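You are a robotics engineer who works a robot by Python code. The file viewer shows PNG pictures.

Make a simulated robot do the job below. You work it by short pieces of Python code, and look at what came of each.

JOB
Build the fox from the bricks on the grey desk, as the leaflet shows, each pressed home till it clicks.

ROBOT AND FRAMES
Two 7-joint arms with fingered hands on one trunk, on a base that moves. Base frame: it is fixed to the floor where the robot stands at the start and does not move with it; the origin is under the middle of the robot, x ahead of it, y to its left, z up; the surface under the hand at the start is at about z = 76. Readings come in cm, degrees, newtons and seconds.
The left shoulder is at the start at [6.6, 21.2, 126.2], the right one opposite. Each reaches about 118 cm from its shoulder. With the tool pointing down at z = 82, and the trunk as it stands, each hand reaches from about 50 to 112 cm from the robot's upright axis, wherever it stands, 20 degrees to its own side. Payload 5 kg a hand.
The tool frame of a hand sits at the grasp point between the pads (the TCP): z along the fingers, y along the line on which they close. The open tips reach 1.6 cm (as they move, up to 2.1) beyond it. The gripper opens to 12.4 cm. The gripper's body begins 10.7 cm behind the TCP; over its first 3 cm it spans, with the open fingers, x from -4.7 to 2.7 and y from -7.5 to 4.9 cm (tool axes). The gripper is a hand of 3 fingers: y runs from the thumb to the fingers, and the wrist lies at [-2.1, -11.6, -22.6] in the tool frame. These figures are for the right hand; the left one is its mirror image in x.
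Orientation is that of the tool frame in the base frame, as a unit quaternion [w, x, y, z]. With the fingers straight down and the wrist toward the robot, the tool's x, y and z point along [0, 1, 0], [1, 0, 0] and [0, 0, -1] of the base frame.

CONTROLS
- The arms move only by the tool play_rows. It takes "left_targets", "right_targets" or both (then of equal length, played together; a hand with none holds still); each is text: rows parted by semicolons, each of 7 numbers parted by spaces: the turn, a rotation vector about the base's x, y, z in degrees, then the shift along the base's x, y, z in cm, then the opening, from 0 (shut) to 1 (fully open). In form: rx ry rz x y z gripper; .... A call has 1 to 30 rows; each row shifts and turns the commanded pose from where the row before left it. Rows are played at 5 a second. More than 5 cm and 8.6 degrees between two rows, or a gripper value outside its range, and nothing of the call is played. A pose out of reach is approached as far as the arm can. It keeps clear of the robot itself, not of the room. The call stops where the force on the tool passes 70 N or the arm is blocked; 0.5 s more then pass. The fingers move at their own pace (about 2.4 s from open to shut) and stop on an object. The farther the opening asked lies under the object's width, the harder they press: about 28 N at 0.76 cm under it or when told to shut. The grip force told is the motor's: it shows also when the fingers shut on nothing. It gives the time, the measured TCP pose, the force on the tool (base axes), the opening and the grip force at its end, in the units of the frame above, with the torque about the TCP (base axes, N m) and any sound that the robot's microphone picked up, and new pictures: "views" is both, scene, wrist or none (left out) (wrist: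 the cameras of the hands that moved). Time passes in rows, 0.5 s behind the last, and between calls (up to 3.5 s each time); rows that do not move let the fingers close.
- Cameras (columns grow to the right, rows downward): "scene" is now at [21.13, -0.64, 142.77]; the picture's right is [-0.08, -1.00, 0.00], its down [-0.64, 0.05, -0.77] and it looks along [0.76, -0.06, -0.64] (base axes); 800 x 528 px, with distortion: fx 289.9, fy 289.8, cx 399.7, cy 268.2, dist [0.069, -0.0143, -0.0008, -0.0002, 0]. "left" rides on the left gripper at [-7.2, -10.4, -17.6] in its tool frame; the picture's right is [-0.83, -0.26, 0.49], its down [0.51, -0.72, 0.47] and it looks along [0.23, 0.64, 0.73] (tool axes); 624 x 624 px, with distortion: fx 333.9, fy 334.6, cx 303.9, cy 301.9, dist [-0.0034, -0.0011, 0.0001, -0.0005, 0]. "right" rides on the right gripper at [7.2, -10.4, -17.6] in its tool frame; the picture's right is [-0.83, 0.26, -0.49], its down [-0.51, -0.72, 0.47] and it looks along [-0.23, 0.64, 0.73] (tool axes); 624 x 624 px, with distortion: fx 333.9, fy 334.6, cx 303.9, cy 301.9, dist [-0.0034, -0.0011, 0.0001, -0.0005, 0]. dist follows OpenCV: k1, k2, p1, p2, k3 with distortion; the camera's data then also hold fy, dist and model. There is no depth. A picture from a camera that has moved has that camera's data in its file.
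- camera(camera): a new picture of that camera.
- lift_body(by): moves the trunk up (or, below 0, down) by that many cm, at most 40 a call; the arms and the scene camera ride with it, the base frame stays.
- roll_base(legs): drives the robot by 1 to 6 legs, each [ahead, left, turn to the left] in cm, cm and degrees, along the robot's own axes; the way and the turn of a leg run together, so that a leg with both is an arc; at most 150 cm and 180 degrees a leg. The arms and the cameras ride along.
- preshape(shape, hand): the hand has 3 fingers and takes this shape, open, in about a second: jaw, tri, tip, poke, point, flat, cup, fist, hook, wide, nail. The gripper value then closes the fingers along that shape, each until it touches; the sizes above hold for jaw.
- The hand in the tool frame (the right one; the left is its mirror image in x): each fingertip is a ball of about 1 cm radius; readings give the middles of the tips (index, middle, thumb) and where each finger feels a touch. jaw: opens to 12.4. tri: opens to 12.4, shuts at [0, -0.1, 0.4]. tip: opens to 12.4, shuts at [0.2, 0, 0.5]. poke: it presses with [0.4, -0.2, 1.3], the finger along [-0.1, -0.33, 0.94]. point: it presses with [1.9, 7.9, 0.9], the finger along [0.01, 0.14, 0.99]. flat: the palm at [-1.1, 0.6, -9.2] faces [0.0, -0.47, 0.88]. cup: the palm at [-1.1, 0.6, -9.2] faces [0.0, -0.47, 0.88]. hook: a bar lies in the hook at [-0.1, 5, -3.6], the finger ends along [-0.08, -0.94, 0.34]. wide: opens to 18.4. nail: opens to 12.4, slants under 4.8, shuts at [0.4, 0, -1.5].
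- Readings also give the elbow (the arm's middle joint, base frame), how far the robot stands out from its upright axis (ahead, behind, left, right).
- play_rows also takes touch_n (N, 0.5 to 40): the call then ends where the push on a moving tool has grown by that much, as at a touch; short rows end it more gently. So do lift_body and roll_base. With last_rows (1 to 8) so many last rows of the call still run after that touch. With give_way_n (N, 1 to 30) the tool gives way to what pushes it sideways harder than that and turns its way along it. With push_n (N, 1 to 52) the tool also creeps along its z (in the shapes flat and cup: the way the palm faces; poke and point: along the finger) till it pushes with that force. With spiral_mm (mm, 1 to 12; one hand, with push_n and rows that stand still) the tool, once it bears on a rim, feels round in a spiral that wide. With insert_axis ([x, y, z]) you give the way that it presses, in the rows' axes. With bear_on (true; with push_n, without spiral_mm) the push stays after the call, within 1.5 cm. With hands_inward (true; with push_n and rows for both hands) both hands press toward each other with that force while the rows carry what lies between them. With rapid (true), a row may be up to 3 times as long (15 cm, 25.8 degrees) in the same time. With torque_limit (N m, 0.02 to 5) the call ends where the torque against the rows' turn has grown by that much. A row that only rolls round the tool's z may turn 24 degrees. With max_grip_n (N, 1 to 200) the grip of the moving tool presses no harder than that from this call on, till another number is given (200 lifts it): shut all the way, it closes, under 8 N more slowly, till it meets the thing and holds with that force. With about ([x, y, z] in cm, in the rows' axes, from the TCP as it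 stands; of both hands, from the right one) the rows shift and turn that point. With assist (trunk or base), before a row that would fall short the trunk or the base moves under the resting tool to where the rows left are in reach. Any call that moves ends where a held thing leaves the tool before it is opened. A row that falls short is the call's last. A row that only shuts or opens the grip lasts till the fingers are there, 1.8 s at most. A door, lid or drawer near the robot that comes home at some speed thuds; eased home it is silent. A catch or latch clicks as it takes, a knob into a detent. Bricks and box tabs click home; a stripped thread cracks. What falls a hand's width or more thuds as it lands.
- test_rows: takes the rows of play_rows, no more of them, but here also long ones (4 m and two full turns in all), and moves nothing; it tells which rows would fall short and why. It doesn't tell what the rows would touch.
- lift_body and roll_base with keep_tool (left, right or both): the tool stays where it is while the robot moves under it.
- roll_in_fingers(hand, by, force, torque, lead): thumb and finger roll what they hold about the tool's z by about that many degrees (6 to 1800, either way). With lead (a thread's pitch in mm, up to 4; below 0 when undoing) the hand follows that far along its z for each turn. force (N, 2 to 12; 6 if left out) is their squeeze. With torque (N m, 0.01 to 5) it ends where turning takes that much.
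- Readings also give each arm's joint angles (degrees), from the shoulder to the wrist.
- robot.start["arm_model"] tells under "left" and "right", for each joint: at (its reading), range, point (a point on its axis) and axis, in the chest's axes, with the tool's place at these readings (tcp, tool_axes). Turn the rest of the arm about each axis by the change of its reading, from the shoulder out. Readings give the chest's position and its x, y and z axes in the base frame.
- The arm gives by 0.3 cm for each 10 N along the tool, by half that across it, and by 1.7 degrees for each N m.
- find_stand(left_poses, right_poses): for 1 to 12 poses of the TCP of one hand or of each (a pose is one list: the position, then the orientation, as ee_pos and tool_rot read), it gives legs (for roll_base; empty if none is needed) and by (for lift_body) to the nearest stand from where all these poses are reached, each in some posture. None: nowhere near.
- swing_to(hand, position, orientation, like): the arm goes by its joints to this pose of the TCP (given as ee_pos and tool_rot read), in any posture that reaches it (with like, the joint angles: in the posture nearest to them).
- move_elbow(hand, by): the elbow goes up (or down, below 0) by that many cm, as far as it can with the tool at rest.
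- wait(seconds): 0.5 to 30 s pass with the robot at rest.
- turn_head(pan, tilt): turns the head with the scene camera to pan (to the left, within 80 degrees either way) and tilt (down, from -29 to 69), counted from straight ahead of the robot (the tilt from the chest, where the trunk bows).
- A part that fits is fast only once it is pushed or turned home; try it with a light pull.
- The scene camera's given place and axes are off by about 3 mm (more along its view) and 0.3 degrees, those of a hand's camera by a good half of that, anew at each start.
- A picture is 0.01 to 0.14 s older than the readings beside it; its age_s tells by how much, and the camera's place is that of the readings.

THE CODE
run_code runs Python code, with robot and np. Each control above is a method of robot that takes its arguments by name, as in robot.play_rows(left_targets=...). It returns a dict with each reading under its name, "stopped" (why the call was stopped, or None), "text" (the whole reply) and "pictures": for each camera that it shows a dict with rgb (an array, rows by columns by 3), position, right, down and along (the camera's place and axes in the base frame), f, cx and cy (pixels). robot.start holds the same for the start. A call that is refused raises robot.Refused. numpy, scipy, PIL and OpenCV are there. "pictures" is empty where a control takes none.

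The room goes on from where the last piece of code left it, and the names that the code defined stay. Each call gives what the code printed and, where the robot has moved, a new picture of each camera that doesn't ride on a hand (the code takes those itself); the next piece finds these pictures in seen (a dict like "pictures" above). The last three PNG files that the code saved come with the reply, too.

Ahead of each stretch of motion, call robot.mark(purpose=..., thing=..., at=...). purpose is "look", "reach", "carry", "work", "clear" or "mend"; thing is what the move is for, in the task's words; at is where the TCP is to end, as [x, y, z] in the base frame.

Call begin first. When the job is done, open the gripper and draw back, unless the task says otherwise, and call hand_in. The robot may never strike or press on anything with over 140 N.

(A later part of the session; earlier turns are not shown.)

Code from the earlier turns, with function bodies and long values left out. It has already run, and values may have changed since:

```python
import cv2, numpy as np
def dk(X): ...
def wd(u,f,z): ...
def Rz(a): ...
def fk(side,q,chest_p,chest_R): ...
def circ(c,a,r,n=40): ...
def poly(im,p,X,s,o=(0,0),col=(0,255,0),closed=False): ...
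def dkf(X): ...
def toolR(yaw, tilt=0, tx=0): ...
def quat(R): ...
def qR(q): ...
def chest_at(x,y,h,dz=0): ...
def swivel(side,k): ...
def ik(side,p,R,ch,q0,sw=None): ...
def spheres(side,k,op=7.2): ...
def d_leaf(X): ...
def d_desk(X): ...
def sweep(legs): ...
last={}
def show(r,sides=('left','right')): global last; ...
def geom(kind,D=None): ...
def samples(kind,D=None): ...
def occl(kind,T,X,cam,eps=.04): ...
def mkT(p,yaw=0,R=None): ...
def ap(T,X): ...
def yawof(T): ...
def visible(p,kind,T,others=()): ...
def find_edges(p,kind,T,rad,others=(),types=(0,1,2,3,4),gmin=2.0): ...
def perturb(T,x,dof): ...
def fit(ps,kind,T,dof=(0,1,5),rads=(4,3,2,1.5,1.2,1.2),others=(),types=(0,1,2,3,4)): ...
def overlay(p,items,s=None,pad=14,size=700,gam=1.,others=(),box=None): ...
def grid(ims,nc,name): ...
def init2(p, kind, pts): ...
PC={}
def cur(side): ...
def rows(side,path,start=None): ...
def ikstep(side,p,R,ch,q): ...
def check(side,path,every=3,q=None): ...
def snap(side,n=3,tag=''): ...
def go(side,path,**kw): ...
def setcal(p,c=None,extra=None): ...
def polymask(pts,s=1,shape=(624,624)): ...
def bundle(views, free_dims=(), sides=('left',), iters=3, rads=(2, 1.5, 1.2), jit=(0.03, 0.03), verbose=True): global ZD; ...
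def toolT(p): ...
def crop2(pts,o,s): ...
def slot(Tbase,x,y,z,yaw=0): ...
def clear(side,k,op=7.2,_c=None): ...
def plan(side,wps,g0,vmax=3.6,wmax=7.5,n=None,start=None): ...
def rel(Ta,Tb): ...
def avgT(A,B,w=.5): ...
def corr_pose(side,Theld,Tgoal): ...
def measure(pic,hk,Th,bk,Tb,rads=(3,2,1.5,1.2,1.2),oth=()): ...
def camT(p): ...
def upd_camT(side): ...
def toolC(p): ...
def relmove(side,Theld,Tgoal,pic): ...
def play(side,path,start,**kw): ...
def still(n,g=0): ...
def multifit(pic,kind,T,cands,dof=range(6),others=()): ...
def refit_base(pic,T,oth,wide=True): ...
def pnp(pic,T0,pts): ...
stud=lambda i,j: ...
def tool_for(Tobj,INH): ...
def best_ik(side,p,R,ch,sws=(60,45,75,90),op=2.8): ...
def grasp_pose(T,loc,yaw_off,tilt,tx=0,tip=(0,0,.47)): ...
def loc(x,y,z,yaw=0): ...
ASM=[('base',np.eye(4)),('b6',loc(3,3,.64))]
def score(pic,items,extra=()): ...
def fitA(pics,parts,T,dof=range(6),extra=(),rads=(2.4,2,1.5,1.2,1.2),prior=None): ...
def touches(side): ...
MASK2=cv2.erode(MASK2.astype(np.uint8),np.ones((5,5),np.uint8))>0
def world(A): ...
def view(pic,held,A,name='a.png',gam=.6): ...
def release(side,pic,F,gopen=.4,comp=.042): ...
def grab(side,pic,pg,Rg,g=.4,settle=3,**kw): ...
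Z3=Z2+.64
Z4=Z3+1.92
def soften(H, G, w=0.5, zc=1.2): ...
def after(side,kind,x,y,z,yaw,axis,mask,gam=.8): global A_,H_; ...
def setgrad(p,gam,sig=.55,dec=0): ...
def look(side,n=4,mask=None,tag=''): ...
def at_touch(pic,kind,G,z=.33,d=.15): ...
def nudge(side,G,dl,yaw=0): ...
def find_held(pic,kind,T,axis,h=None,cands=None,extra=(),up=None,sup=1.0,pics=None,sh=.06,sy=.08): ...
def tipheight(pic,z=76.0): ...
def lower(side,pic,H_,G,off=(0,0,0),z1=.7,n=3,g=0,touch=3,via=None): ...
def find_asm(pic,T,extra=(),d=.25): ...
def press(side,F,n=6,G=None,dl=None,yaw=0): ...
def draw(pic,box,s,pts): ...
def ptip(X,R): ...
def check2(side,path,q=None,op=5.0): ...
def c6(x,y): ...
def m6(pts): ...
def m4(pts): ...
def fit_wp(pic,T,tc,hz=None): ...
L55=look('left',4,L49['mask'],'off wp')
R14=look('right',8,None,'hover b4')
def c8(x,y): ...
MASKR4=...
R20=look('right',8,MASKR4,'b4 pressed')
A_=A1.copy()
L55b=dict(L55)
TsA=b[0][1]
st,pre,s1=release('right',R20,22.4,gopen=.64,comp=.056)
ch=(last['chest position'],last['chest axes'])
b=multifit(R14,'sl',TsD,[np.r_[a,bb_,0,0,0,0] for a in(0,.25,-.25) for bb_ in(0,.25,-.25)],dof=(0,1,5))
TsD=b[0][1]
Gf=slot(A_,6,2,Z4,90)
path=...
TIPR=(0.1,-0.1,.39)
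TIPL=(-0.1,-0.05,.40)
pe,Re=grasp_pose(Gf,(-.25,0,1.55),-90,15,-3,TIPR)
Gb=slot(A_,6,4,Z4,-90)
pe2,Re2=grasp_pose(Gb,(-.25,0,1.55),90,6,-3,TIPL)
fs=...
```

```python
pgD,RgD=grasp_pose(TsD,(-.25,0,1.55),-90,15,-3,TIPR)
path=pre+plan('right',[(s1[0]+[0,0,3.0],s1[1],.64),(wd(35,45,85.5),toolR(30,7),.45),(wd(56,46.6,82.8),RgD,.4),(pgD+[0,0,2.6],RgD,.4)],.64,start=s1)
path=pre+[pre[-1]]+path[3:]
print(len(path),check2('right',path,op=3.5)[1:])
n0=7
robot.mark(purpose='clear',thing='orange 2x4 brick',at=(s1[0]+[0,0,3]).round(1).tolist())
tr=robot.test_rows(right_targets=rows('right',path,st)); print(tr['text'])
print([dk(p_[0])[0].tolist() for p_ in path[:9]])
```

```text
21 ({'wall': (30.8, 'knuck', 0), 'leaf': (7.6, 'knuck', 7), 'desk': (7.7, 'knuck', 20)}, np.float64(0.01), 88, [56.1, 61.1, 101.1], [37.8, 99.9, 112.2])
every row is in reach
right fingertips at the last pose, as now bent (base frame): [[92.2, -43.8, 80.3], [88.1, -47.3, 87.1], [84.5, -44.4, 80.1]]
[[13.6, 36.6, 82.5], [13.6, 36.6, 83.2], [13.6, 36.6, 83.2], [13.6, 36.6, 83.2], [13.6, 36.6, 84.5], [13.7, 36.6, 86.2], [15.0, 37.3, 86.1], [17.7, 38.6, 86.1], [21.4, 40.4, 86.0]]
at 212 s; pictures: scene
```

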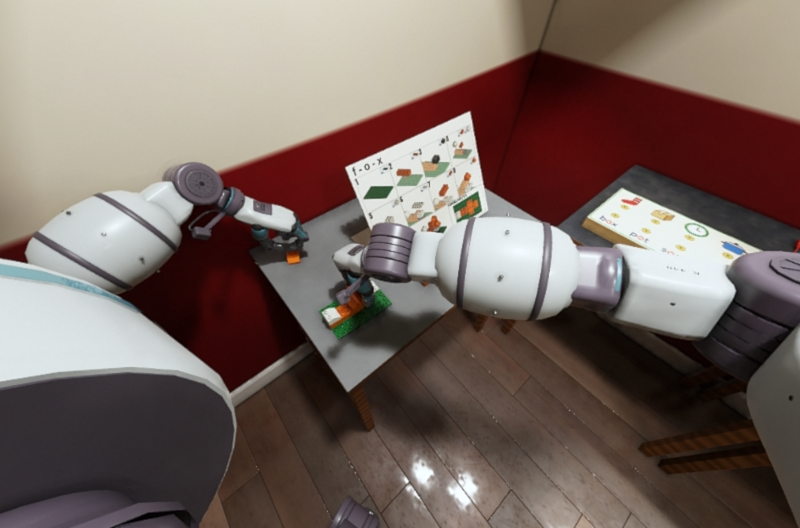

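```python
up=s1[0]+[0,0,3.0]
r=play('right',pre+[pre[-1],(s1[0]+[0,0,1.3],s1[1],.64),(up,s1[1],.64)],st)
R21=look('right',6,None,'over b4'); Tr=toolC(R21)
if r['stopped'] is None:
    st2=(Tr[:3,3],Tr[:3,:3])
    path=plan('right',[(wd(35,45,85.5),toolR(30,7),.45),(wd(56,46.6,82.8),RgD,.4),(pgD+[0,0,2.6],RgD,.4)],.64,start=st2)
    robot.mark(purpose='reach',thing='orange slope for the front ear',at=pgD.round(1).tolist())
    r=play('right',path,st2)
R21['mask']=MASKR4
A1=find_asm(R21,A_); A_=A1.copy(); view(R21,None,A_,gam=.7)
```

```text
t 214.3 stopped: None | base [1.89, -24.81, -17.5] chest [6.35, -26.61, 127.23]
right pos [55.68, -8.3, 86.2] dk [13.7, 36.7, 86.2] yaw 52.3 z [0.009, -0.005, -1.0] F [0.2, -0.2, 0.5] T [0.01, 0.0, 0.02] w 7.93 g 0.1
   q [102.6, 5.1, -101.1, 109.4, -132.2, 54.9, -134.0] sw 88 {'wall': (30.2, 'knuck'), 'leaf': (9.4, 'knuck'), 'desk': (13.8, 'knuck')} tips [[-0.02, 4.92, 0.5], [-1.31, -0.32, -5.7], [-0.07, -5.05, 0.38]]
  >> right joints allow a turn about the tool's z of: [330.0, -20.0]
t 218.1 stopped: None | base [1.89, -24.81, -17.5] chest [6.34, -26.6, 127.19]
right pos [88.54, -43.72, 80.48] dk [61.0, 46.7, 80.5] yaw 3.63 z [0.031, 0.263, -0.964] F [0.1, -1.2, -0.3] T [0.03, 0.0, -0.01] w 4.97 g 0.0
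   q [97.3, 20.5, -92.1, 70.8, -117.8, 36.1, -136.0] sw 87 {'wall': (43.0, 'knuck'), 'leaf': (12.2, 'knuck'), 'desk': (7.7, 'knuck')} tips [[-0.01, 3.54, 0.53], [-1.26, -0.54, -5.6], [0.03, -3.63, 0.46]]
  >> right joints allow a turn about the tool's z of: [120.0, -10.0]
asm [915, 913, 912, 911, 379] 914 (1783, 0.29) (array([ 0.123, -0.137, -0.121]), array([ 0.02, -0.07,  0.03]))
at 218 s; pictures: scene, a.png
```

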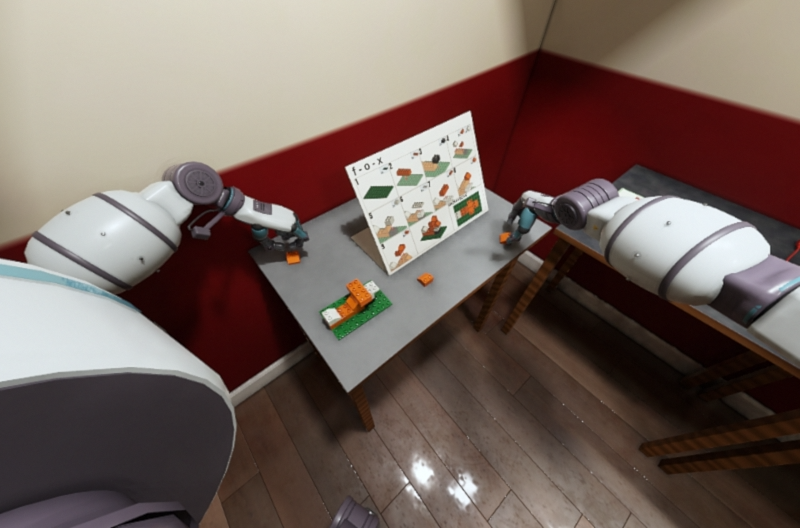

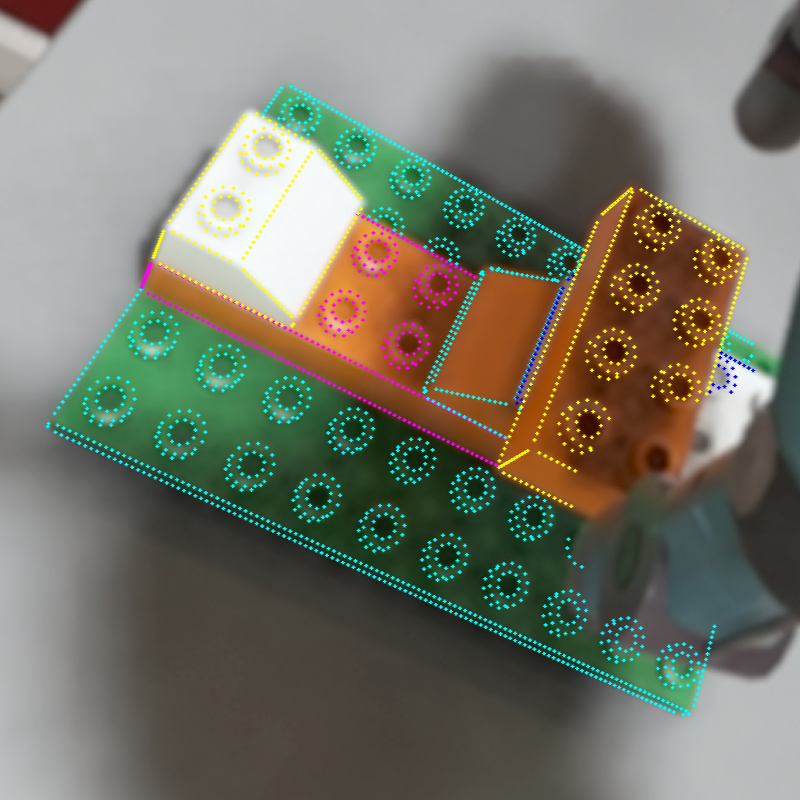

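```python
ch=(last['chest position'],last['chest axes']); phi=yawof(A_)
G8=slot(A_,8,3,Z3,0)
stL=cur('left')
for t_ in(0,4):
    pgA,RgA=grasp_pose(TsA,(0,0,1.35),-90,t_,-2,TIPL)
    path=plan('left',[(wd(11,22,85),toolR(-55,4),.06),(wd(17,37,87.5),toolR(-45,t_),.06),(wd(27,41.5,84.5),RgA,.06),(pgA+[0,0,3.0],RgA,.06)],.06,start=stL)
    q_=check('left',path,every=3)
    ps_,Rs_=grasp_pose(G8,(0,0,1.35),-90,t_,-2,TIPL)
    back=plan('left',[(pgA,RgA,0),(pgA+[0,0,3],RgA,0),(wd(24,40,84.8),toolR(-80,t_),0),(ps_+[0,0,2.4],Rs_,0),(ps_,Rs_,0)],0,start=(pgA+[0,0,3.0],RgA))
    print('back'); q2_=check('left',back,every=4,q=q_)
```

```text
0 [8.1, 12.9, 81.6] err 0.0 sw 66 [-5.0, 52.0, 32.0, 110.0, 82.0, -67.0, -50.0] {'wall': (3.1, 'wrist'), 'leaf': (15.4, 'hand'), 'desk': (9.0, 'knuck')}
   3 [10.8, 21.6, 84.9] err 0.0 sw 65 [-4.0, 52.0, 29.0, 122.0, 73.0, -67.0, -30.0] {'wall': (12.1, 'wrist'), 'leaf': (8.8, 'knuck'), 'desk': (12.3, 'knuck')}
   6 [14.2, 31.9, 87.0] err 0.0 sw 62 [2.0, 53.0, 18.0, 133.0, 61.0, -69.0, -6.0] {'wall': (16.3, 'elbow'), 'leaf': (7.2, 'knuck'), 'desk': (14.4, 'knuck')}
   9 [19.9, 39.1, 87.0] err 0.0 sw 56 [17.0, 49.0, 0.0, 136.0, 47.0, -75.0, 11.0] {'wall': (16.4, 'elbow'), 'leaf': (10.0, 'knuck'), 'desk': (14.6, 'knuck')}
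   12 [29.3, 41.5, 83.0] err 0.0 sw 46 [30.0, 40.0, -14.0, 127.0, 34.0, -76.0, 16.0] {'wall': (20.2, 'elbow'), 'leaf': (9.8, 'knuck'), 'desk': (10.7, 'knuck')}
   14 [31.9, 41.5, 80.8] err 0.0 sw 44 [32.0, 38.0, -16.0, 122.0, 32.0, -74.0, 15.0] {'wall': (21.2, 'elbow'), 'leaf': (8.7, 'knuck'), 'desk': (8.4, 'knuck')}
  worst {'wall': (3.1, 'wrist', 0), 'leaf': (6.6, 'knuck', 5), 'desk': (8.4, 'knuck', 14)} rows 15
back
   0 [31.9, 41.5, 79.0] err 0.0 sw 44 [31.0, 37.0, -17.0, 121.0, 31.0, -73.0, 14.0] {'wall': (21.7, 'elbow'), 'leaf': (7.9, 'knuck'), 'desk': (6.7, 'knuck')}
   4 [29.9, 41.2, 83.2] err 0.0 sw 51 [34.0, 45.0, -16.0, 122.0, 49.0, -72.0, -1.0] {'wall': (16.7, 'elbow'), 'leaf': (9.9, 'thumb'), 'desk': (10.8, 'knuck')}
   8 [23.6, 39.9, 84.8] err 0.0 sw 62 [33.0, 55.0, -15.0, 121.0, 76.0, -71.0, -31.0] {'wall': (11.8, 'elbow'), 'leaf': (8.6, 'wrist'), 'desk': (12.4, 'knuck')}
   12 [18.4, 37.7, 85.3] err 0.0 sw 67 [34.0, 59.0, -15.0, 117.0, 95.0, -81.0, -62.0] {'wall': (9.8, 'elbow'), 'leaf': (5.5, 'wrist'), 'desk': (12.8, 'knuck')}
   16 [17.1, 37.1, 82.9] err 0.0 sw 66 [37.0, 58.0, -20.0, 112.0, 97.0, -90.0, -78.0] {'wall': (10.2, 'elbow'), 'leaf': (2.7, 'wrist'), 'desk': (10.6, 'knuck')}
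  worst {'wall': (9.6, 'elbow', 14), 'leaf': (2.7, 'wrist', 16), 'desk': (5.9, 'knuck', 1)} rows 17
   0 [8.1, 12.9, 81.6] err 0.0 sw 66 [-5.0, 52.0, 32.0, 110.0, 82.0, -67.0, -50.0] {'wall': (3.1, 'wrist'), 'leaf': (15.4, 'hand'), 'desk': (9.0, 'knuck')}
   3 [10.8, 21.6, 84.9] err 0.0 sw 65 [-4.0, 52.0, 29.0, 122.0, 73.0, -67.0, -30.0] {'wall': (12.1, 'wrist'), 'leaf': (8.8, 'knuck'), 'desk': (12.3, 'knuck')}
   6 [14.1, 31.9, 87.0] err 0.0 sw 62 [2.0, 53.0, 18.0, 135.0, 58.0, -69.0, -6.0] {'wall': (16.4, 'elbow'), 'leaf': (7.3, 'knuck'), 'desk': (14.4, 'knuck')}
   9 [19.9, 39.1, 87.0] err 0.0 sw 55 [18.0, 49.0, -2.0, 138.0, 42.0, -77.0, 11.0] {'wall': (16.7, 'elbow'), 'leaf': (10.3, 'knuck'), 'desk': (14.5, 'knuck')}
   12 [29.3, 41.5, 83.0] err 0.0 sw 45 [31.0, 39.0, -15.0, 128.0, 29.0, -78.0, 15.0] {'wall': (20.7, 'elbow'), 'leaf': (10.2, 'knuck'), 'desk': (10.6, 'knuck')}
   14 [31.9, 41.6, 80.8] err 0.0 sw 43 [33.0, 37.0, -17.0, 123.0, 27.0, -76.0, 14.0] {'wall': (21.8, 'elbow'), 'leaf': (9.1, 'knuck'), 'desk': (8.3, 'knuck')}
  worst {'wall': (3.1, 'wrist', 0), 'leaf': (6.7, 'knuck', 5), 'desk': (8.3, 'knuck', 14)} rows 15
back
   0 [31.9, 41.6, 79.0] err 0.0 sw 43 [32.0, 37.0, -18.0, 122.0, 26.0, -74.0, 14.0] {'wall': (22.2, 'elbow'), 'leaf': (8.3, 'knuck'), 'desk': (6.6, 'knuck')}
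   4 [29.8, 41.2, 83.2] err 0.0 sw 51 [34.0, 44.0, -17.0, 124.0, 45.0, -72.0, -0.0] {'wall': (17.0, 'elbow'), 'leaf': (10.3, 'thumb'), 'desk': (10.7, 'knuck')}
   8 [23.6, 39.9, 84.8] err 0.0 sw 63 [32.0, 56.0, -15.0, 123.0, 73.0, -69.0, -31.0] {'wall': (11.5, 'elbow'), 'leaf': (9.3, 'thumb'), 'desk': (12.3, 'knuck')}
   12 [18.4, 37.7, 85.3] err 0.0 sw 69 [32.0, 62.0, -14.0, 119.0, 94.0, -76.0, -64.0] {'wall': (9.3, 'elbow'), 'leaf': (6.9, 'wrist'), 'desk': (12.8, 'knuck')}
   16 [17.1, 37.1, 82.9] err 0.0 sw 69 [35.0, 60.0, -18.0, 114.0, 98.0, -85.0, -81.0] {'wall': (9.7, 'elbow'), 'leaf': (3.9, 'wrist'), 'desk': (10.5, 'knuck')}
  worst {'wall': (9.1, 'elbow', 13), 'leaf': (3.9, 'wrist', 16), 'desk': (5.8, 'knuck', 1)} rows 17
at 218 s; pictures: none, as the robot has not moved
```

```python
pgA,RgA=grasp_pose(TsA,(0,0,1.35),-90,4,-2,TIPL)
robot.mark(purpose='reach',thing='orange slope for the snout',at=pgA.round(1).tolist())
r=robot.preshape(shape='tip',hand='left'); show(r,['left'])
stL=cur('left')
path=plan('left',[(wd(11,22,85.5),toolR(-55,4),.6),(wd(17.5,36.5,88),toolR(-45,4),.4),(wd(27,41.5,85),RgA,.4),(pgA+[0,0,2.6],RgA,.4)],.9,start=stL)
print(check2('left',path,op=4.5)[1:])
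r=play('left',path,stL)
L56=look('left',6,None,'hover sA'); Tl=toolC(L56)
grid([overlay(L56,[('sl',TsA)],gam=.7,size=800,pad=30),cv2.resize(L56['rgb'][280:500,220:440],(800,800),interpolation=cv2.INTER_CUBIC)],2,'a.png')
```

```text
t 219.0 stopped: None | base [1.89, -24.81, -17.5] chest [6.36, -26.6, 127.19]
left pos [65.25, 15.28, 81.12] dk [7.9, 12.0, 81.1] yaw -60.77 z [0.093, 0.047, -0.995] F [-0.2, -0.4, 0.7] T [0.01, 0.02, 0.03] w 11.17 g 0.1
   q [-4.7, 52.5, 31.8, 108.4, 82.6, -67.2, -51.7] sw 66 {'wall': (2.1, 'wrist'), 'leaf': (14.4, 'knuck'), 'desk': (8.6, 'knuck')} tips [[-0.01, 6.86, 0.28], [1.28, -0.38, -5.64], [-0.08, -6.98, 0.33]]
({'wall': (3.1, 'wrist', 0), 'leaf': (5.8, 'knuck', 5), 'desk': (8.0, 'knuck', 14)}, np.float64(0.01), 44, [19.5, 40.8, 102.6], [-21.1, 29.8, 88.6])
t 223.0 stopped: None | base [1.89, -24.81, -17.5] chest [6.35, -26.59, 127.19]
left pos [67.51, -22.62, 80.41] dk [31.6, 41.6, 80.4] yaw -36.42 z [0.064, 0.037, -0.997] F [-0.2, 0.9, -0.3] T [0.03, -0.03, -0.01] w 5.01 g 0.1
   q [32.3, 36.5, -17.1, 123.2, 27.3, -76.4, 13.6] sw 43 {'wall': (22.1, 'elbow'), 'leaf': (9.0, 'knuck'), 'desk': (8.1, 'knuck')} tips [[-0.13, 3.56, 0.53], [1.32, -0.37, -5.67], [0.05, -3.58, 0.36]]
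  >> left joints allow a turn about the tool's z of: [220.0, -130.0]
at 223 s; pictures: scene, a.png
```

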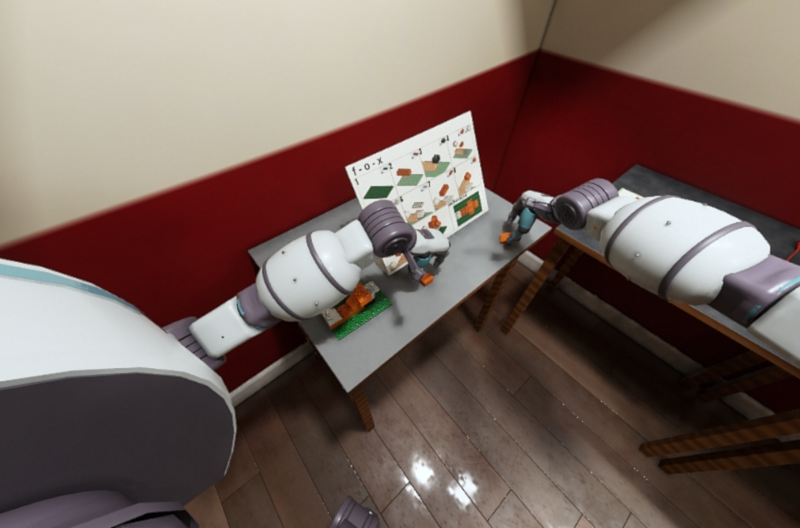

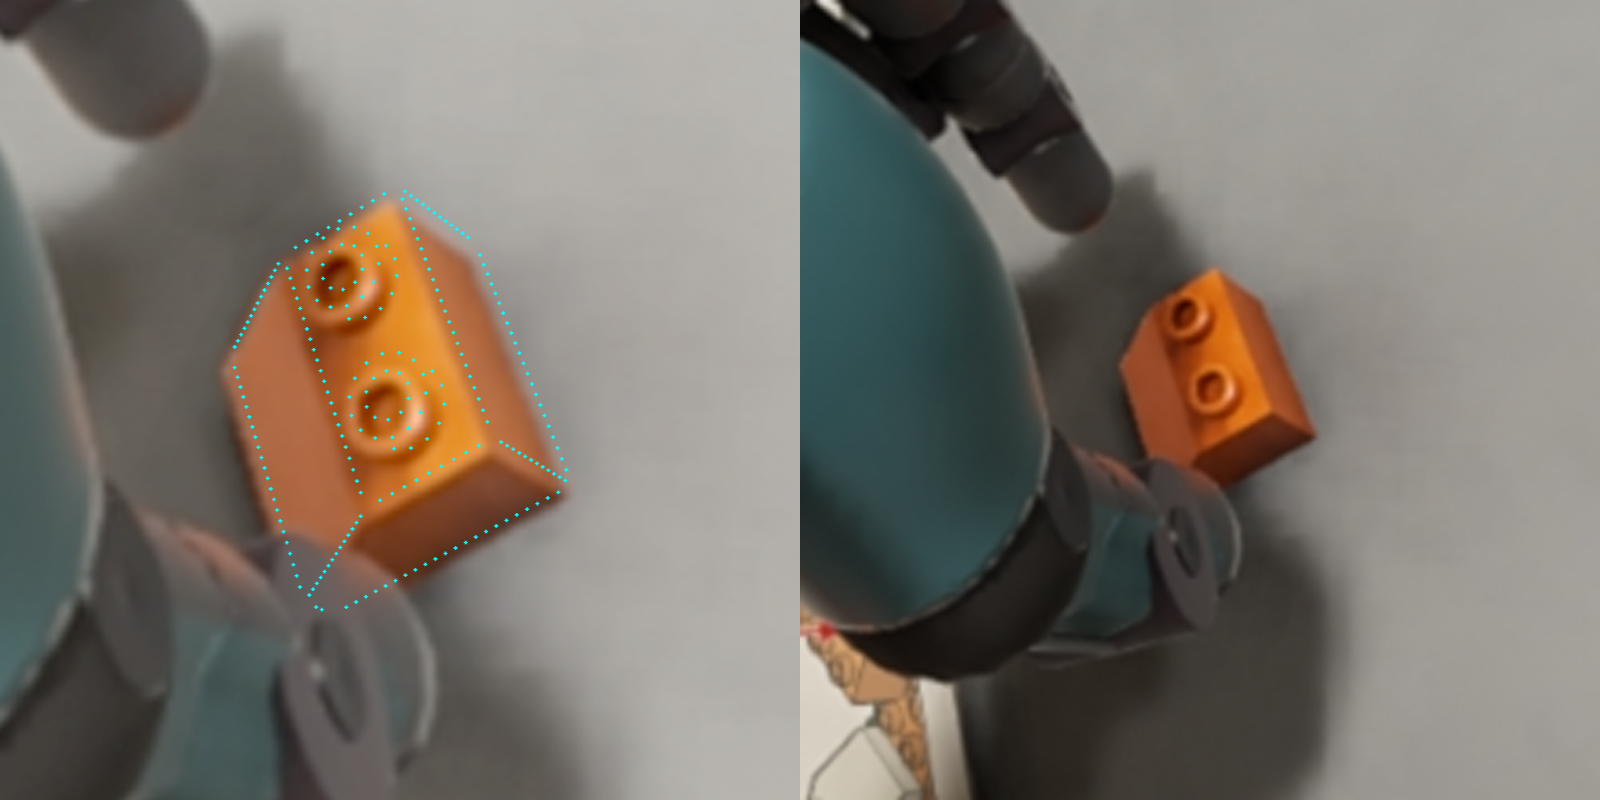

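```python
def c9(x,y): return (220+(x-800+.5)*220/800-.5,280+(y+.5)*220/800-.5)
MASKLO=polymask([[(0,200),(230,190)]+[c9(*a) for a in[(1010,0),(1085,90),(1125,190),(1090,245),(1020,240),(1020,290),(1060,430),(1130,450),(1190,450),(1250,510),(1245,590),(1215,640),(1030,680),(900,690)]]+[(0,540)]])
L56['mask']=MASKLO
b=multifit(L56,'sl',TsA,[np.r_[a,bb_,0,0,0,0] for a in(0,.15,-.15) for bb_ in(0,.15,-.15)],dof=(0,1,5)); print([(round(x[0],1),rel(TsA,x[1]),x[2]) for x in b[:3]])
TsA1=b[0][1]
b2=multifit(L56,'sl',TsA1,[np.zeros(6)],dof=(0,1,2,5)); print(round(b2[0][0],1),rel(TsA1,b2[0][1]),b2[0][2])
pgA,RgA=grasp_pose(TsA1,(0,0,1.4),-90,4,-2,TIPL)
r=grab('left',L56,pgA,RgA,g=.4)
L57=look('left',6,MASK2,'grip sA'); Tl=toolC(L57)
b=multifit(L57,'sl',TsA1,[np.r_[a,bb_,0,0,0,c_] for a in(0,.15,-.15) for bb_ in(0,.15,-.15) for c_ in(0,4,-4)],dof=(0,1,5)); print([(round(x[0],1),rel(TsA1,x[1]),x[2]) for x in b[:3]])
Tg=b[0][1]; print('tips',ap(np.linalg.inv(Tg)@Tl,L57['tips'][[0,2]]).round(2))
grid([overlay(L56,[('sl',TsA1)],gam=.7,size=800,pad=30),overlay(L57,[('sl',Tg)],gam=.7,size=800,pad=30)],2,'a.png')
```

```text
[(153.4, (array([0.108, 0.143, 0.   ]), array([0.  , 0.  , 0.56])), (197, 0.29)), (153.0, (array([0.108, 0.144, 0.   ]), array([0.  , 0.  , 0.57])), (197, 0.29)), (152.9, (array([0.108, 0.143, 0.   ]), array([0.  , 0.  , 0.56])), (197, 0.3))]
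155.5 (array([-0.04 ,  0.056,  0.103]), array([ 0.,  0., -0.])) (196, 0.28)
t 226.3 stopped: None | base [1.89, -24.81, -17.5] chest [6.35, -26.6, 127.19]
left pos [67.58, -22.69, 77.72] dk [31.7, 41.6, 77.7] yaw -35.92 z [0.072, 0.035, -0.997] F [0.7, 0.8, 1.7] T [0.0, 0.02, 0.0] w 2.3 g 27.8
   q [30.2, 36.0, -17.4, 121.4, 25.4, -72.9, 13.3] sw 43 {'wall': (22.8, 'elbow'), 'leaf': (7.5, 'knuck'), 'desk': (5.3, 'knuck')} tips [[-0.28, 2.08, 0.51], [1.31, -0.44, -7.02], [0.16, -2.5, 0.27]]
  >> left_mean force: [-0.43, 0.39, 2.78]
  >> left_touch: [[-0.2, 1.46, 0.54], -, [0.15, -1.79, 0.47]]
  >> right_mean force: [0.0, -0.06, -0.07]
  >> left joints allow a turn about the tool's z of: [220.0, -130.0]
[(114.6, (array([-0.047,  0.137,  0.   ]), array([ 0.  ,  0.  , -4.49])), (164, 0.37)), (114.0, (array([-0.047,  0.134,  0.   ]), array([ 0.  ,  0.  , -4.57])), (166, 0.37)), (113.9, (array([-0.047,  0.136,  0.   ]), array([ 0.  ,  0.  , -4.53])), (163, 0.36))]
tips [[-0.04 -2.2   1.44]
 [ 0.05  2.41  1.53]]
at 226 s; pictures: scene, a.png
```

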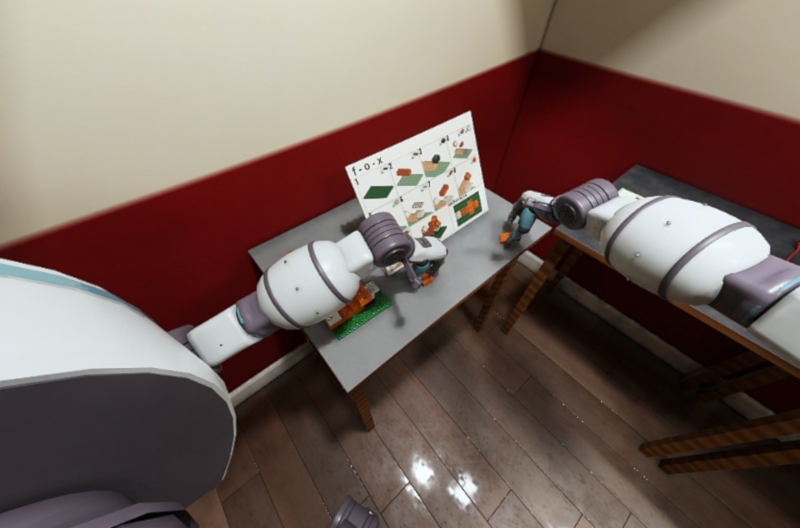

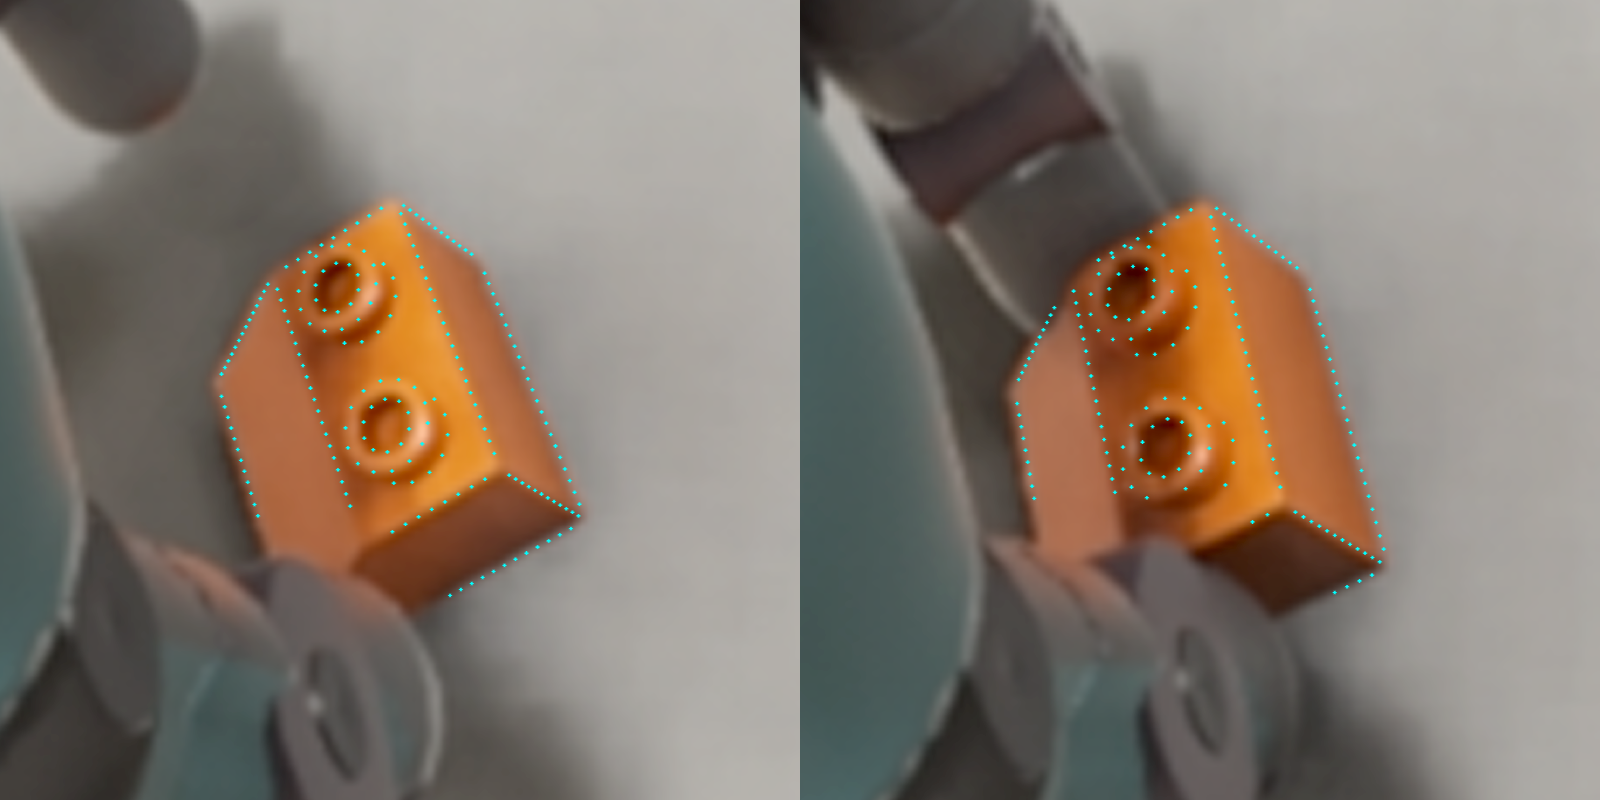

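```python
INH8=np.linalg.inv(Tl)@Tg
G8=slot(A_,8,3,Z3,0); ph,Rh=tool_for(G8@mkT([.6,0,1.3]),INH8); pt,Rt=tool_for(G8,INH8); st=(Tl[:3,3],Tl[:3,:3])
path=plan('left',[(st[0]+[0,0,3],st[1],0),(wd(25,40,84.6),toolR(-82,4),0),(ph,Rh,0)],0,start=st)
q_=check('left',path,every=3)
robot.mark(purpose='carry',thing='orange slope for the snout',at=pt.round(1).tolist())
r=play('left',path,st)
L58=look('left',8,MASK2,'sA over site'); Tl=toolC(L58); H_=Tl@INH8
A1=find_asm(L58,A_,[('sl',H_)]); A_=A1.copy(); G8=slot(A_,8,3,Z3,0)
H1=find_held(L58,'sl',H_,1,h=1.48,extra=world(A_)); print('rel to goal',rel(G8,H1),'pred',rel(G8,H_))
view(L58,('sl',H1),A_,gam=.7)
```

```text
0 [31.6, 41.5, 79.1] err 0.0 sw 43 [31.0, 36.0, -17.0, 123.0, 26.0, -74.0, 14.0] {'wall': (22.6, 'elbow'), 'leaf': (8.3, 'knuck'), 'desk': (6.7, 'knuck')}
   3 [30.4, 41.3, 83.1] err 0.0 sw 50 [34.0, 43.0, -16.0, 124.0, 43.0, -73.0, 1.0] {'wall': (17.8, 'elbow'), 'leaf': (10.4, 'thumb'), 'desk': (10.6, 'knuck')}
   6 [26.5, 40.4, 84.5] err 0.0 sw 58 [34.0, 52.0, -16.0, 123.0, 64.0, -70.0, -21.0] {'wall': (13.3, 'elbow'), 'leaf': (9.2, 'thumb'), 'desk': (11.9, 'knuck')}
   9 [22.9, 39.3, 84.6] err 0.0 sw 64 [34.0, 57.0, -16.0, 120.0, 82.0, -72.0, -46.0] {'wall': (11.0, 'elbow'), 'leaf': (7.6, 'wrist'), 'desk': (12.1, 'knuck')}
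   12 [19.0, 37.7, 84.5] err 0.0 sw 67 [34.0, 60.0, -16.0, 116.0, 95.0, -80.0, -69.0] {'wall': (9.8, 'elbow'), 'leaf': (5.1, 'wrist'), 'desk': (12.0, 'knuck')}
   14 [17.7, 37.2, 84.4] err 0.0 sw 68 [35.0, 60.0, -17.0, 115.0, 98.0, -84.0, -76.0] {'wall': (9.6, 'elbow'), 'leaf': (4.5, 'wrist'), 'desk': (11.9, 'knuck')}
  worst {'wall': (9.6, 'elbow', 13), 'leaf': (4.5, 'wrist', 14), 'desk': (6.7, 'knuck', 0)} rows 15
t 229.8 stopped: None | base [1.89, -24.81, -17.5] chest [6.32, -26.73, 127.2]
left pos [58.79, -10.97, 84.26] dk [17.8, 37.1, 84.3] yaw -123.11 z [0.035, -0.073, -0.997] F [0.6, -0.2, -0.4] T [-0.04, 0.02, 0.01] w 2.31 g 27.9
   q [34.2, 59.4, -16.0, 114.8, 97.5, -84.2, -76.3] sw 67 {'wall': (10.0, 'elbow'), 'leaf': (4.3, 'wrist'), 'desk': (11.8, 'knuck')} tips [[-0.28, 2.08, 0.51], [1.36, -0.32, -7.19], [-0.2, -2.54, 0.46]]
  >> left_touch: [[-0.23, 1.36, 0.41], -, [-0.21, -1.76, 0.38]]
  >> left joints allow a turn about the tool's z of: [130.0, -220.0]
asm [1028, 1026, 1026, 1026, 452] 1037 (2074, 0.31) (array([ 0.089,  0.135, -0.104]), array([ 0.15, -0.07, -0.2 ]))
held [84, 84, 84, 84] (148, 0.3) (array([-0.156, -0.044, -0.055]), array([-0.1 ,  1.1 ,  5.63])) tips [[-0.12, -2.16, 1.49], [0.07, 2.46, 1.37]]
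rel to goal (array([ 0.446, -0.179,  1.214]), array([-0.4 ,  1.13,  5.83])) pred (array([ 0.602, -0.134,  1.269]), array([-0.3 ,  0.01,  0.2 ]))
at 230 s; pictures: scene, a.png
```

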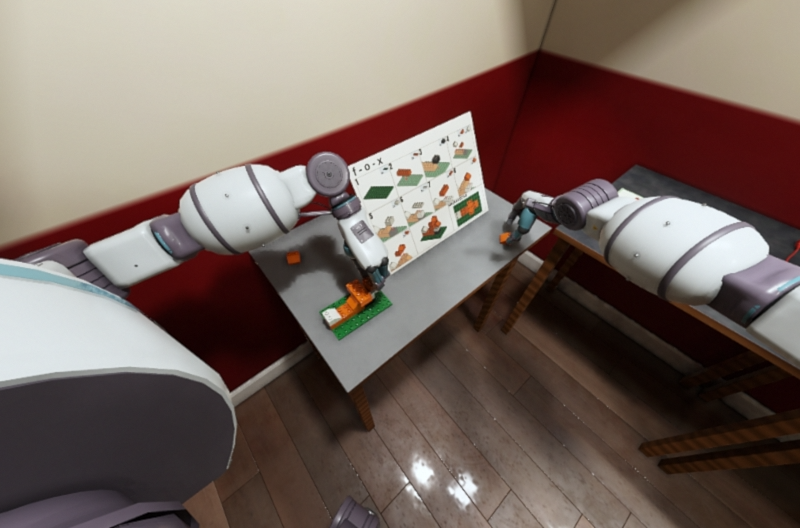

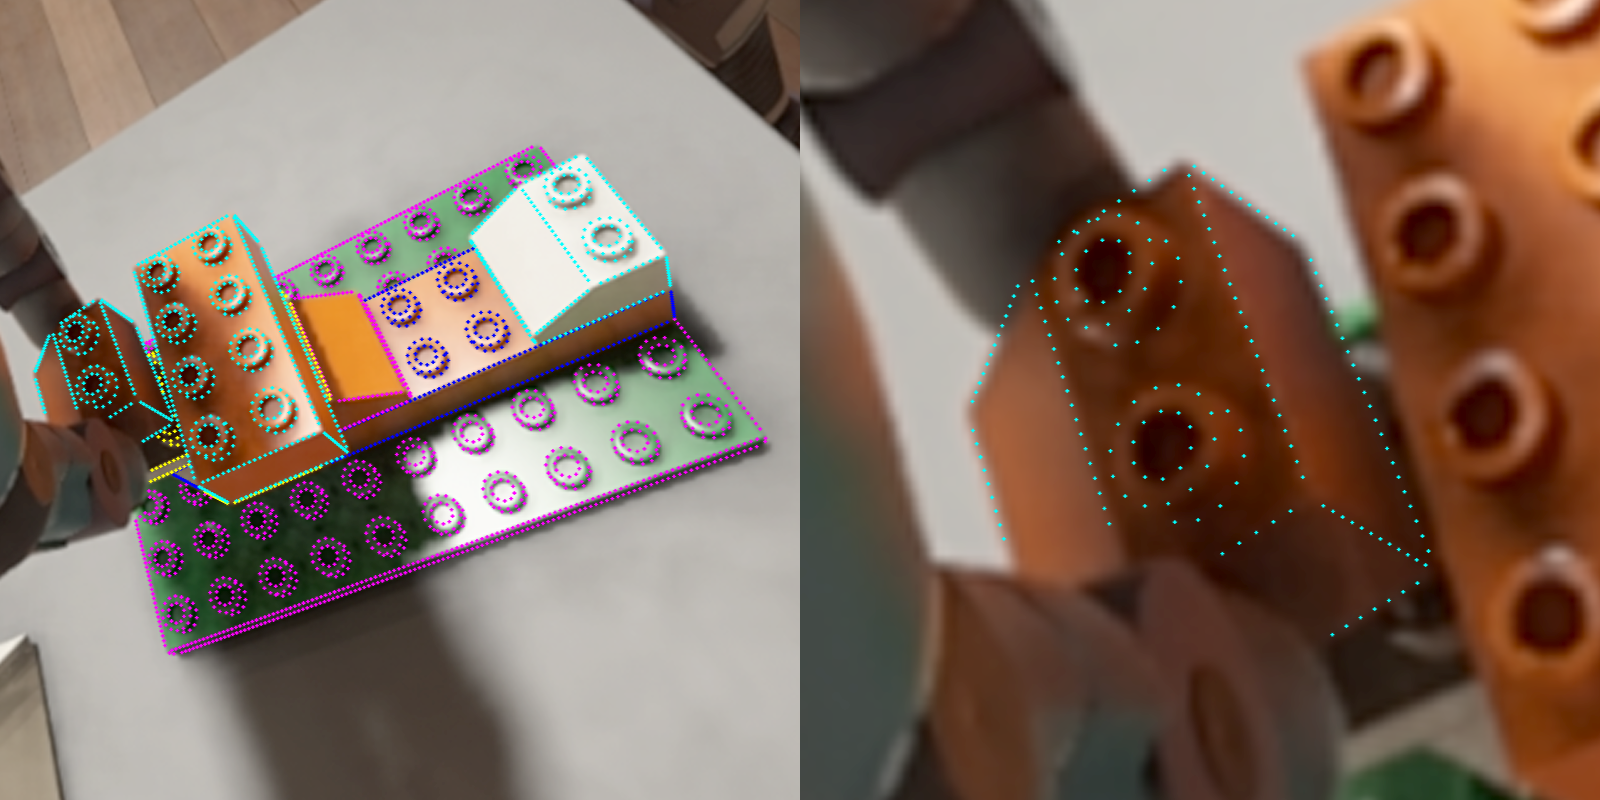

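```python
r,INH8=lower('left',L58,H1,G8,off=G8[:3,:3]@[.04,0,0],via=G8[:3,:3]@[.25,0,1.0],n=4)
L59=look('left',8,MASK2,'sA touch'); Tl=toolC(L59); H_=Tl@INH8
A1=find_asm(L59,A_,[('sl',H_)]); A_=A1.copy(); G8=slot(A_,8,3,Z3,0)
H1=find_held(L59,'sl',H_,1,h=1.45,extra=world(A_)); print('rel to goal',rel(G8,H1),'pred',rel(G8,H_))
T1=at_touch(L59,'sl',G8,z=.38)
view(L59,('sl',H1),A_,gam=.6)
```

```text
t 231.9 stopped: stopped in row 8 (left hand): the force on the tool changed by as much as was asked; the commanded pose now lies on the row's line, as far along as the tool got | base [1.9, -24.81, -17.5] chest [6.33, -26.73, 127.2]
left pos [58.51, -10.69, 83.27] dk [17.4, 37.1, 83.3] yaw -129.01 z [0.047, -0.076, -0.996] F [0.9, -0.6, -0.1] T [-0.01, 0.02, 0.0] w 2.31 g 27.7
   q [35.0, 59.0, -17.4, 113.9, 97.5, -86.6, -82.0] sw 67 {'wall': (10.1, 'elbow'), 'leaf': (3.7, 'wrist'), 'desk': (10.8, 'knuck')} tips [[-0.28, 2.08, 0.51], [1.36, -0.32, -7.19], [-0.15, -2.45, 0.39]]
  >> left_touch: [[-0.32, 1.42, 0.5], -, [-0.05, -1.76, 0.37]]
  >> left joints allow a turn about the tool's z of: [130.0, -220.0]
  >> stopped in row 8 (left hand): the force on the tool changed by as much as was asked; the commanded pose now lies on the row's line, as far along as the tool got
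asm [983, 982, 947, 541, 473] 993 (1956, 0.31) (array([ 0.029,  0.037, -0.02 ]), array([ 0.09, -0.07,  0.14]))
held [63, 63, 63, 63] (124, 0.26) (array([0.026, 0.029, 0.036]), array([ 0.13, -0.83, -0.23])) tips [[-0.12, -2.19, 1.46], [0.1, 2.34, 1.4]]
rel to goal (array([0.103, 0.08 , 0.356]), array([ 0.23, -0.66, -0.32])) pred (array([0.076, 0.051, 0.32 ]), array([ 0.1 ,  0.17, -0.08]))
at touch [62, 61, 61, 60] (121, 0.27) (array([0.072, 0.093, 0.38 ]), array([ 0.  , -0.  , -0.09])) tips [[-0.11, -2.2, 1.43], [0.12, 2.32, 1.39]]
at 232 s; pictures: scene, a.png
```

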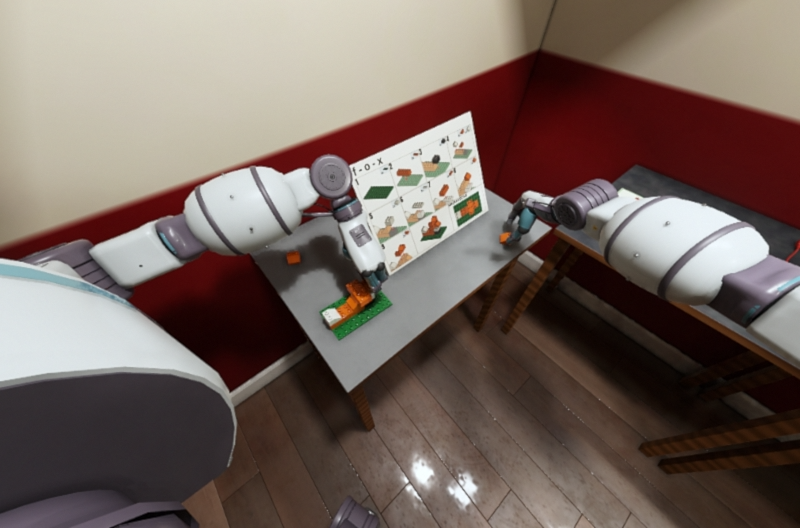

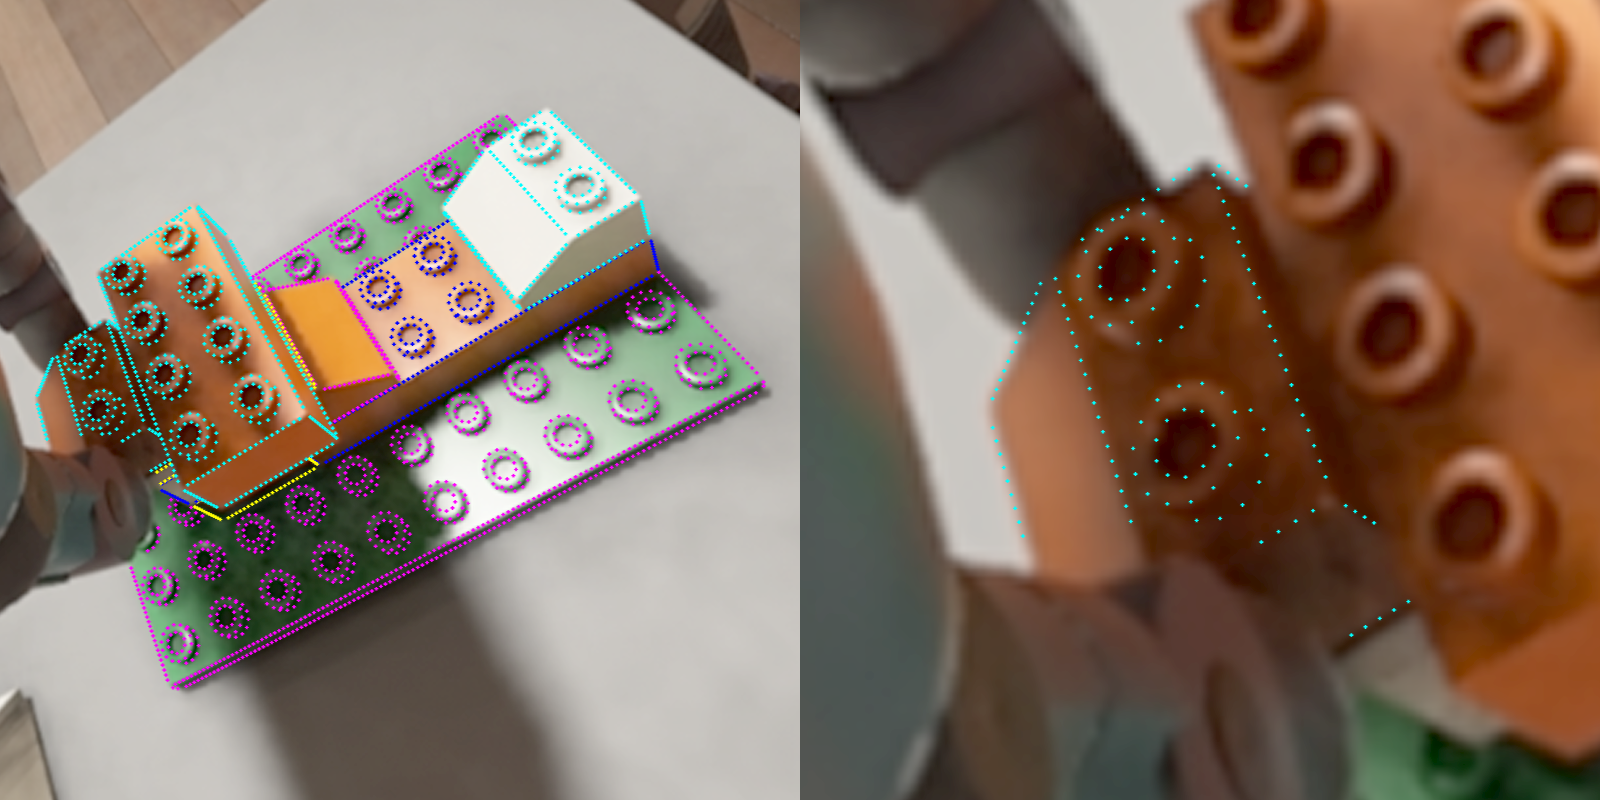

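```python
INH8=np.linalg.inv(Tl)@H1
r=nudge('left',G8,(-.085,-.075),0)
L60=look('left',8,MASK2,'sA touch'); Tl=toolC(L60); H_=Tl@INH8
A1=find_asm(L60,A_,[('sl',H_)]); A_=A1.copy(); G8=slot(A_,8,3,Z3,0)
H1=find_held(L60,'sl',H_,1,h=1.43,extra=world(A_)); print('rel to goal',rel(G8,H1),'pred',rel(G8,H_))
T1=at_touch(L60,'sl',G8,z=.33)
```

```text
t 233.1 stopped: None | base [1.89, -24.81, -17.5] chest [6.33, -26.73, 127.2]
left pos [58.38, -10.59, 83.14] dk [17.2, 37.1, 83.1] yaw -129.01 z [0.047, -0.078, -0.996] F [0.9, -1.2, 0.1] T [-0.01, -0.01, 0.07] w 2.3 g 27.9
   q [34.8, 59.2, -17.2, 114.1, 97.5, -86.5, -82.0] sw 68 {'wall': (10.0, 'elbow'), 'leaf': (3.8, 'wrist'), 'desk': (10.9, 'knuck')} tips [[-0.28, 2.08, 0.51], [1.36, -0.32, -7.19], [0.08, -2.49, 0.26]]
  >> left_touch: [[-0.2, 1.37, 0.5], -, [0.05, -1.72, 0.47]]
  >> left joints allow a turn about the tool's z of: [130.0, -220.0]
asm [989, 984, 984, 984, 459] 987 (1914, 0.31) (array([-0.102,  0.04 , -0.022]), array([-0.02, -0.  , -0.05]))
held [64, 64, 64, 64] (121, 0.25) (array([0.079, 0.053, 0.083]), array([ 0.46, -0.6 , -3.25])) tips [[-0.05, -2.23, 1.4], [0.12, 2.35, 1.45]]
rel to goal (array([0.1  , 0.101, 0.474]), array([ 0.75, -1.29, -3.5 ])) pred (array([0.021, 0.048, 0.39 ]), array([ 0.27, -0.7 , -0.25]))
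at touch [49, 49, 48, 48] (121, 0.33) (array([ 0.124, -0.005,  0.33 ]), array([ 0.  , -0.02, -3.41])) tips [[-0.12, -2.15, 1.51], [0.06, 2.44, 1.62]]
at 233 s; pictures: scene
```

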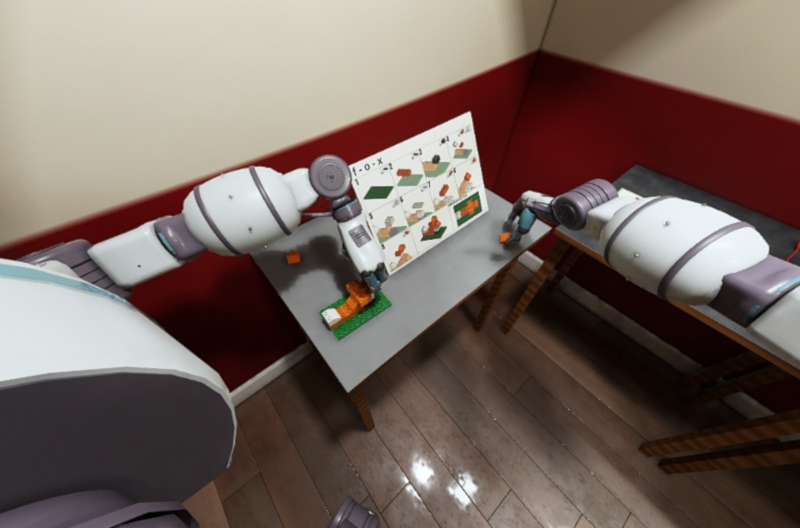

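```python
def enh(p_,box,s,gam=.5):
    im=p_['f32'][box[1]:box[3],box[0]:box[2]]; im=255*(np.clip(im,0,255)/255.)**gam
    im=cv2.resize(im,None,fx=s,fy=s,interpolation=cv2.INTER_CUBIC); return np.clip((im-40)*1.5,0,255).astype(np.uint8)
grid([enh(L59,(290,330,390,430),8),enh(L60,(290,330,390,430),8)],2,'a.png')
view(L60,('sl',H1),A_,'b.png',gam=.5)
```

```text
at 233 s; pictures: a.png, b.png
```

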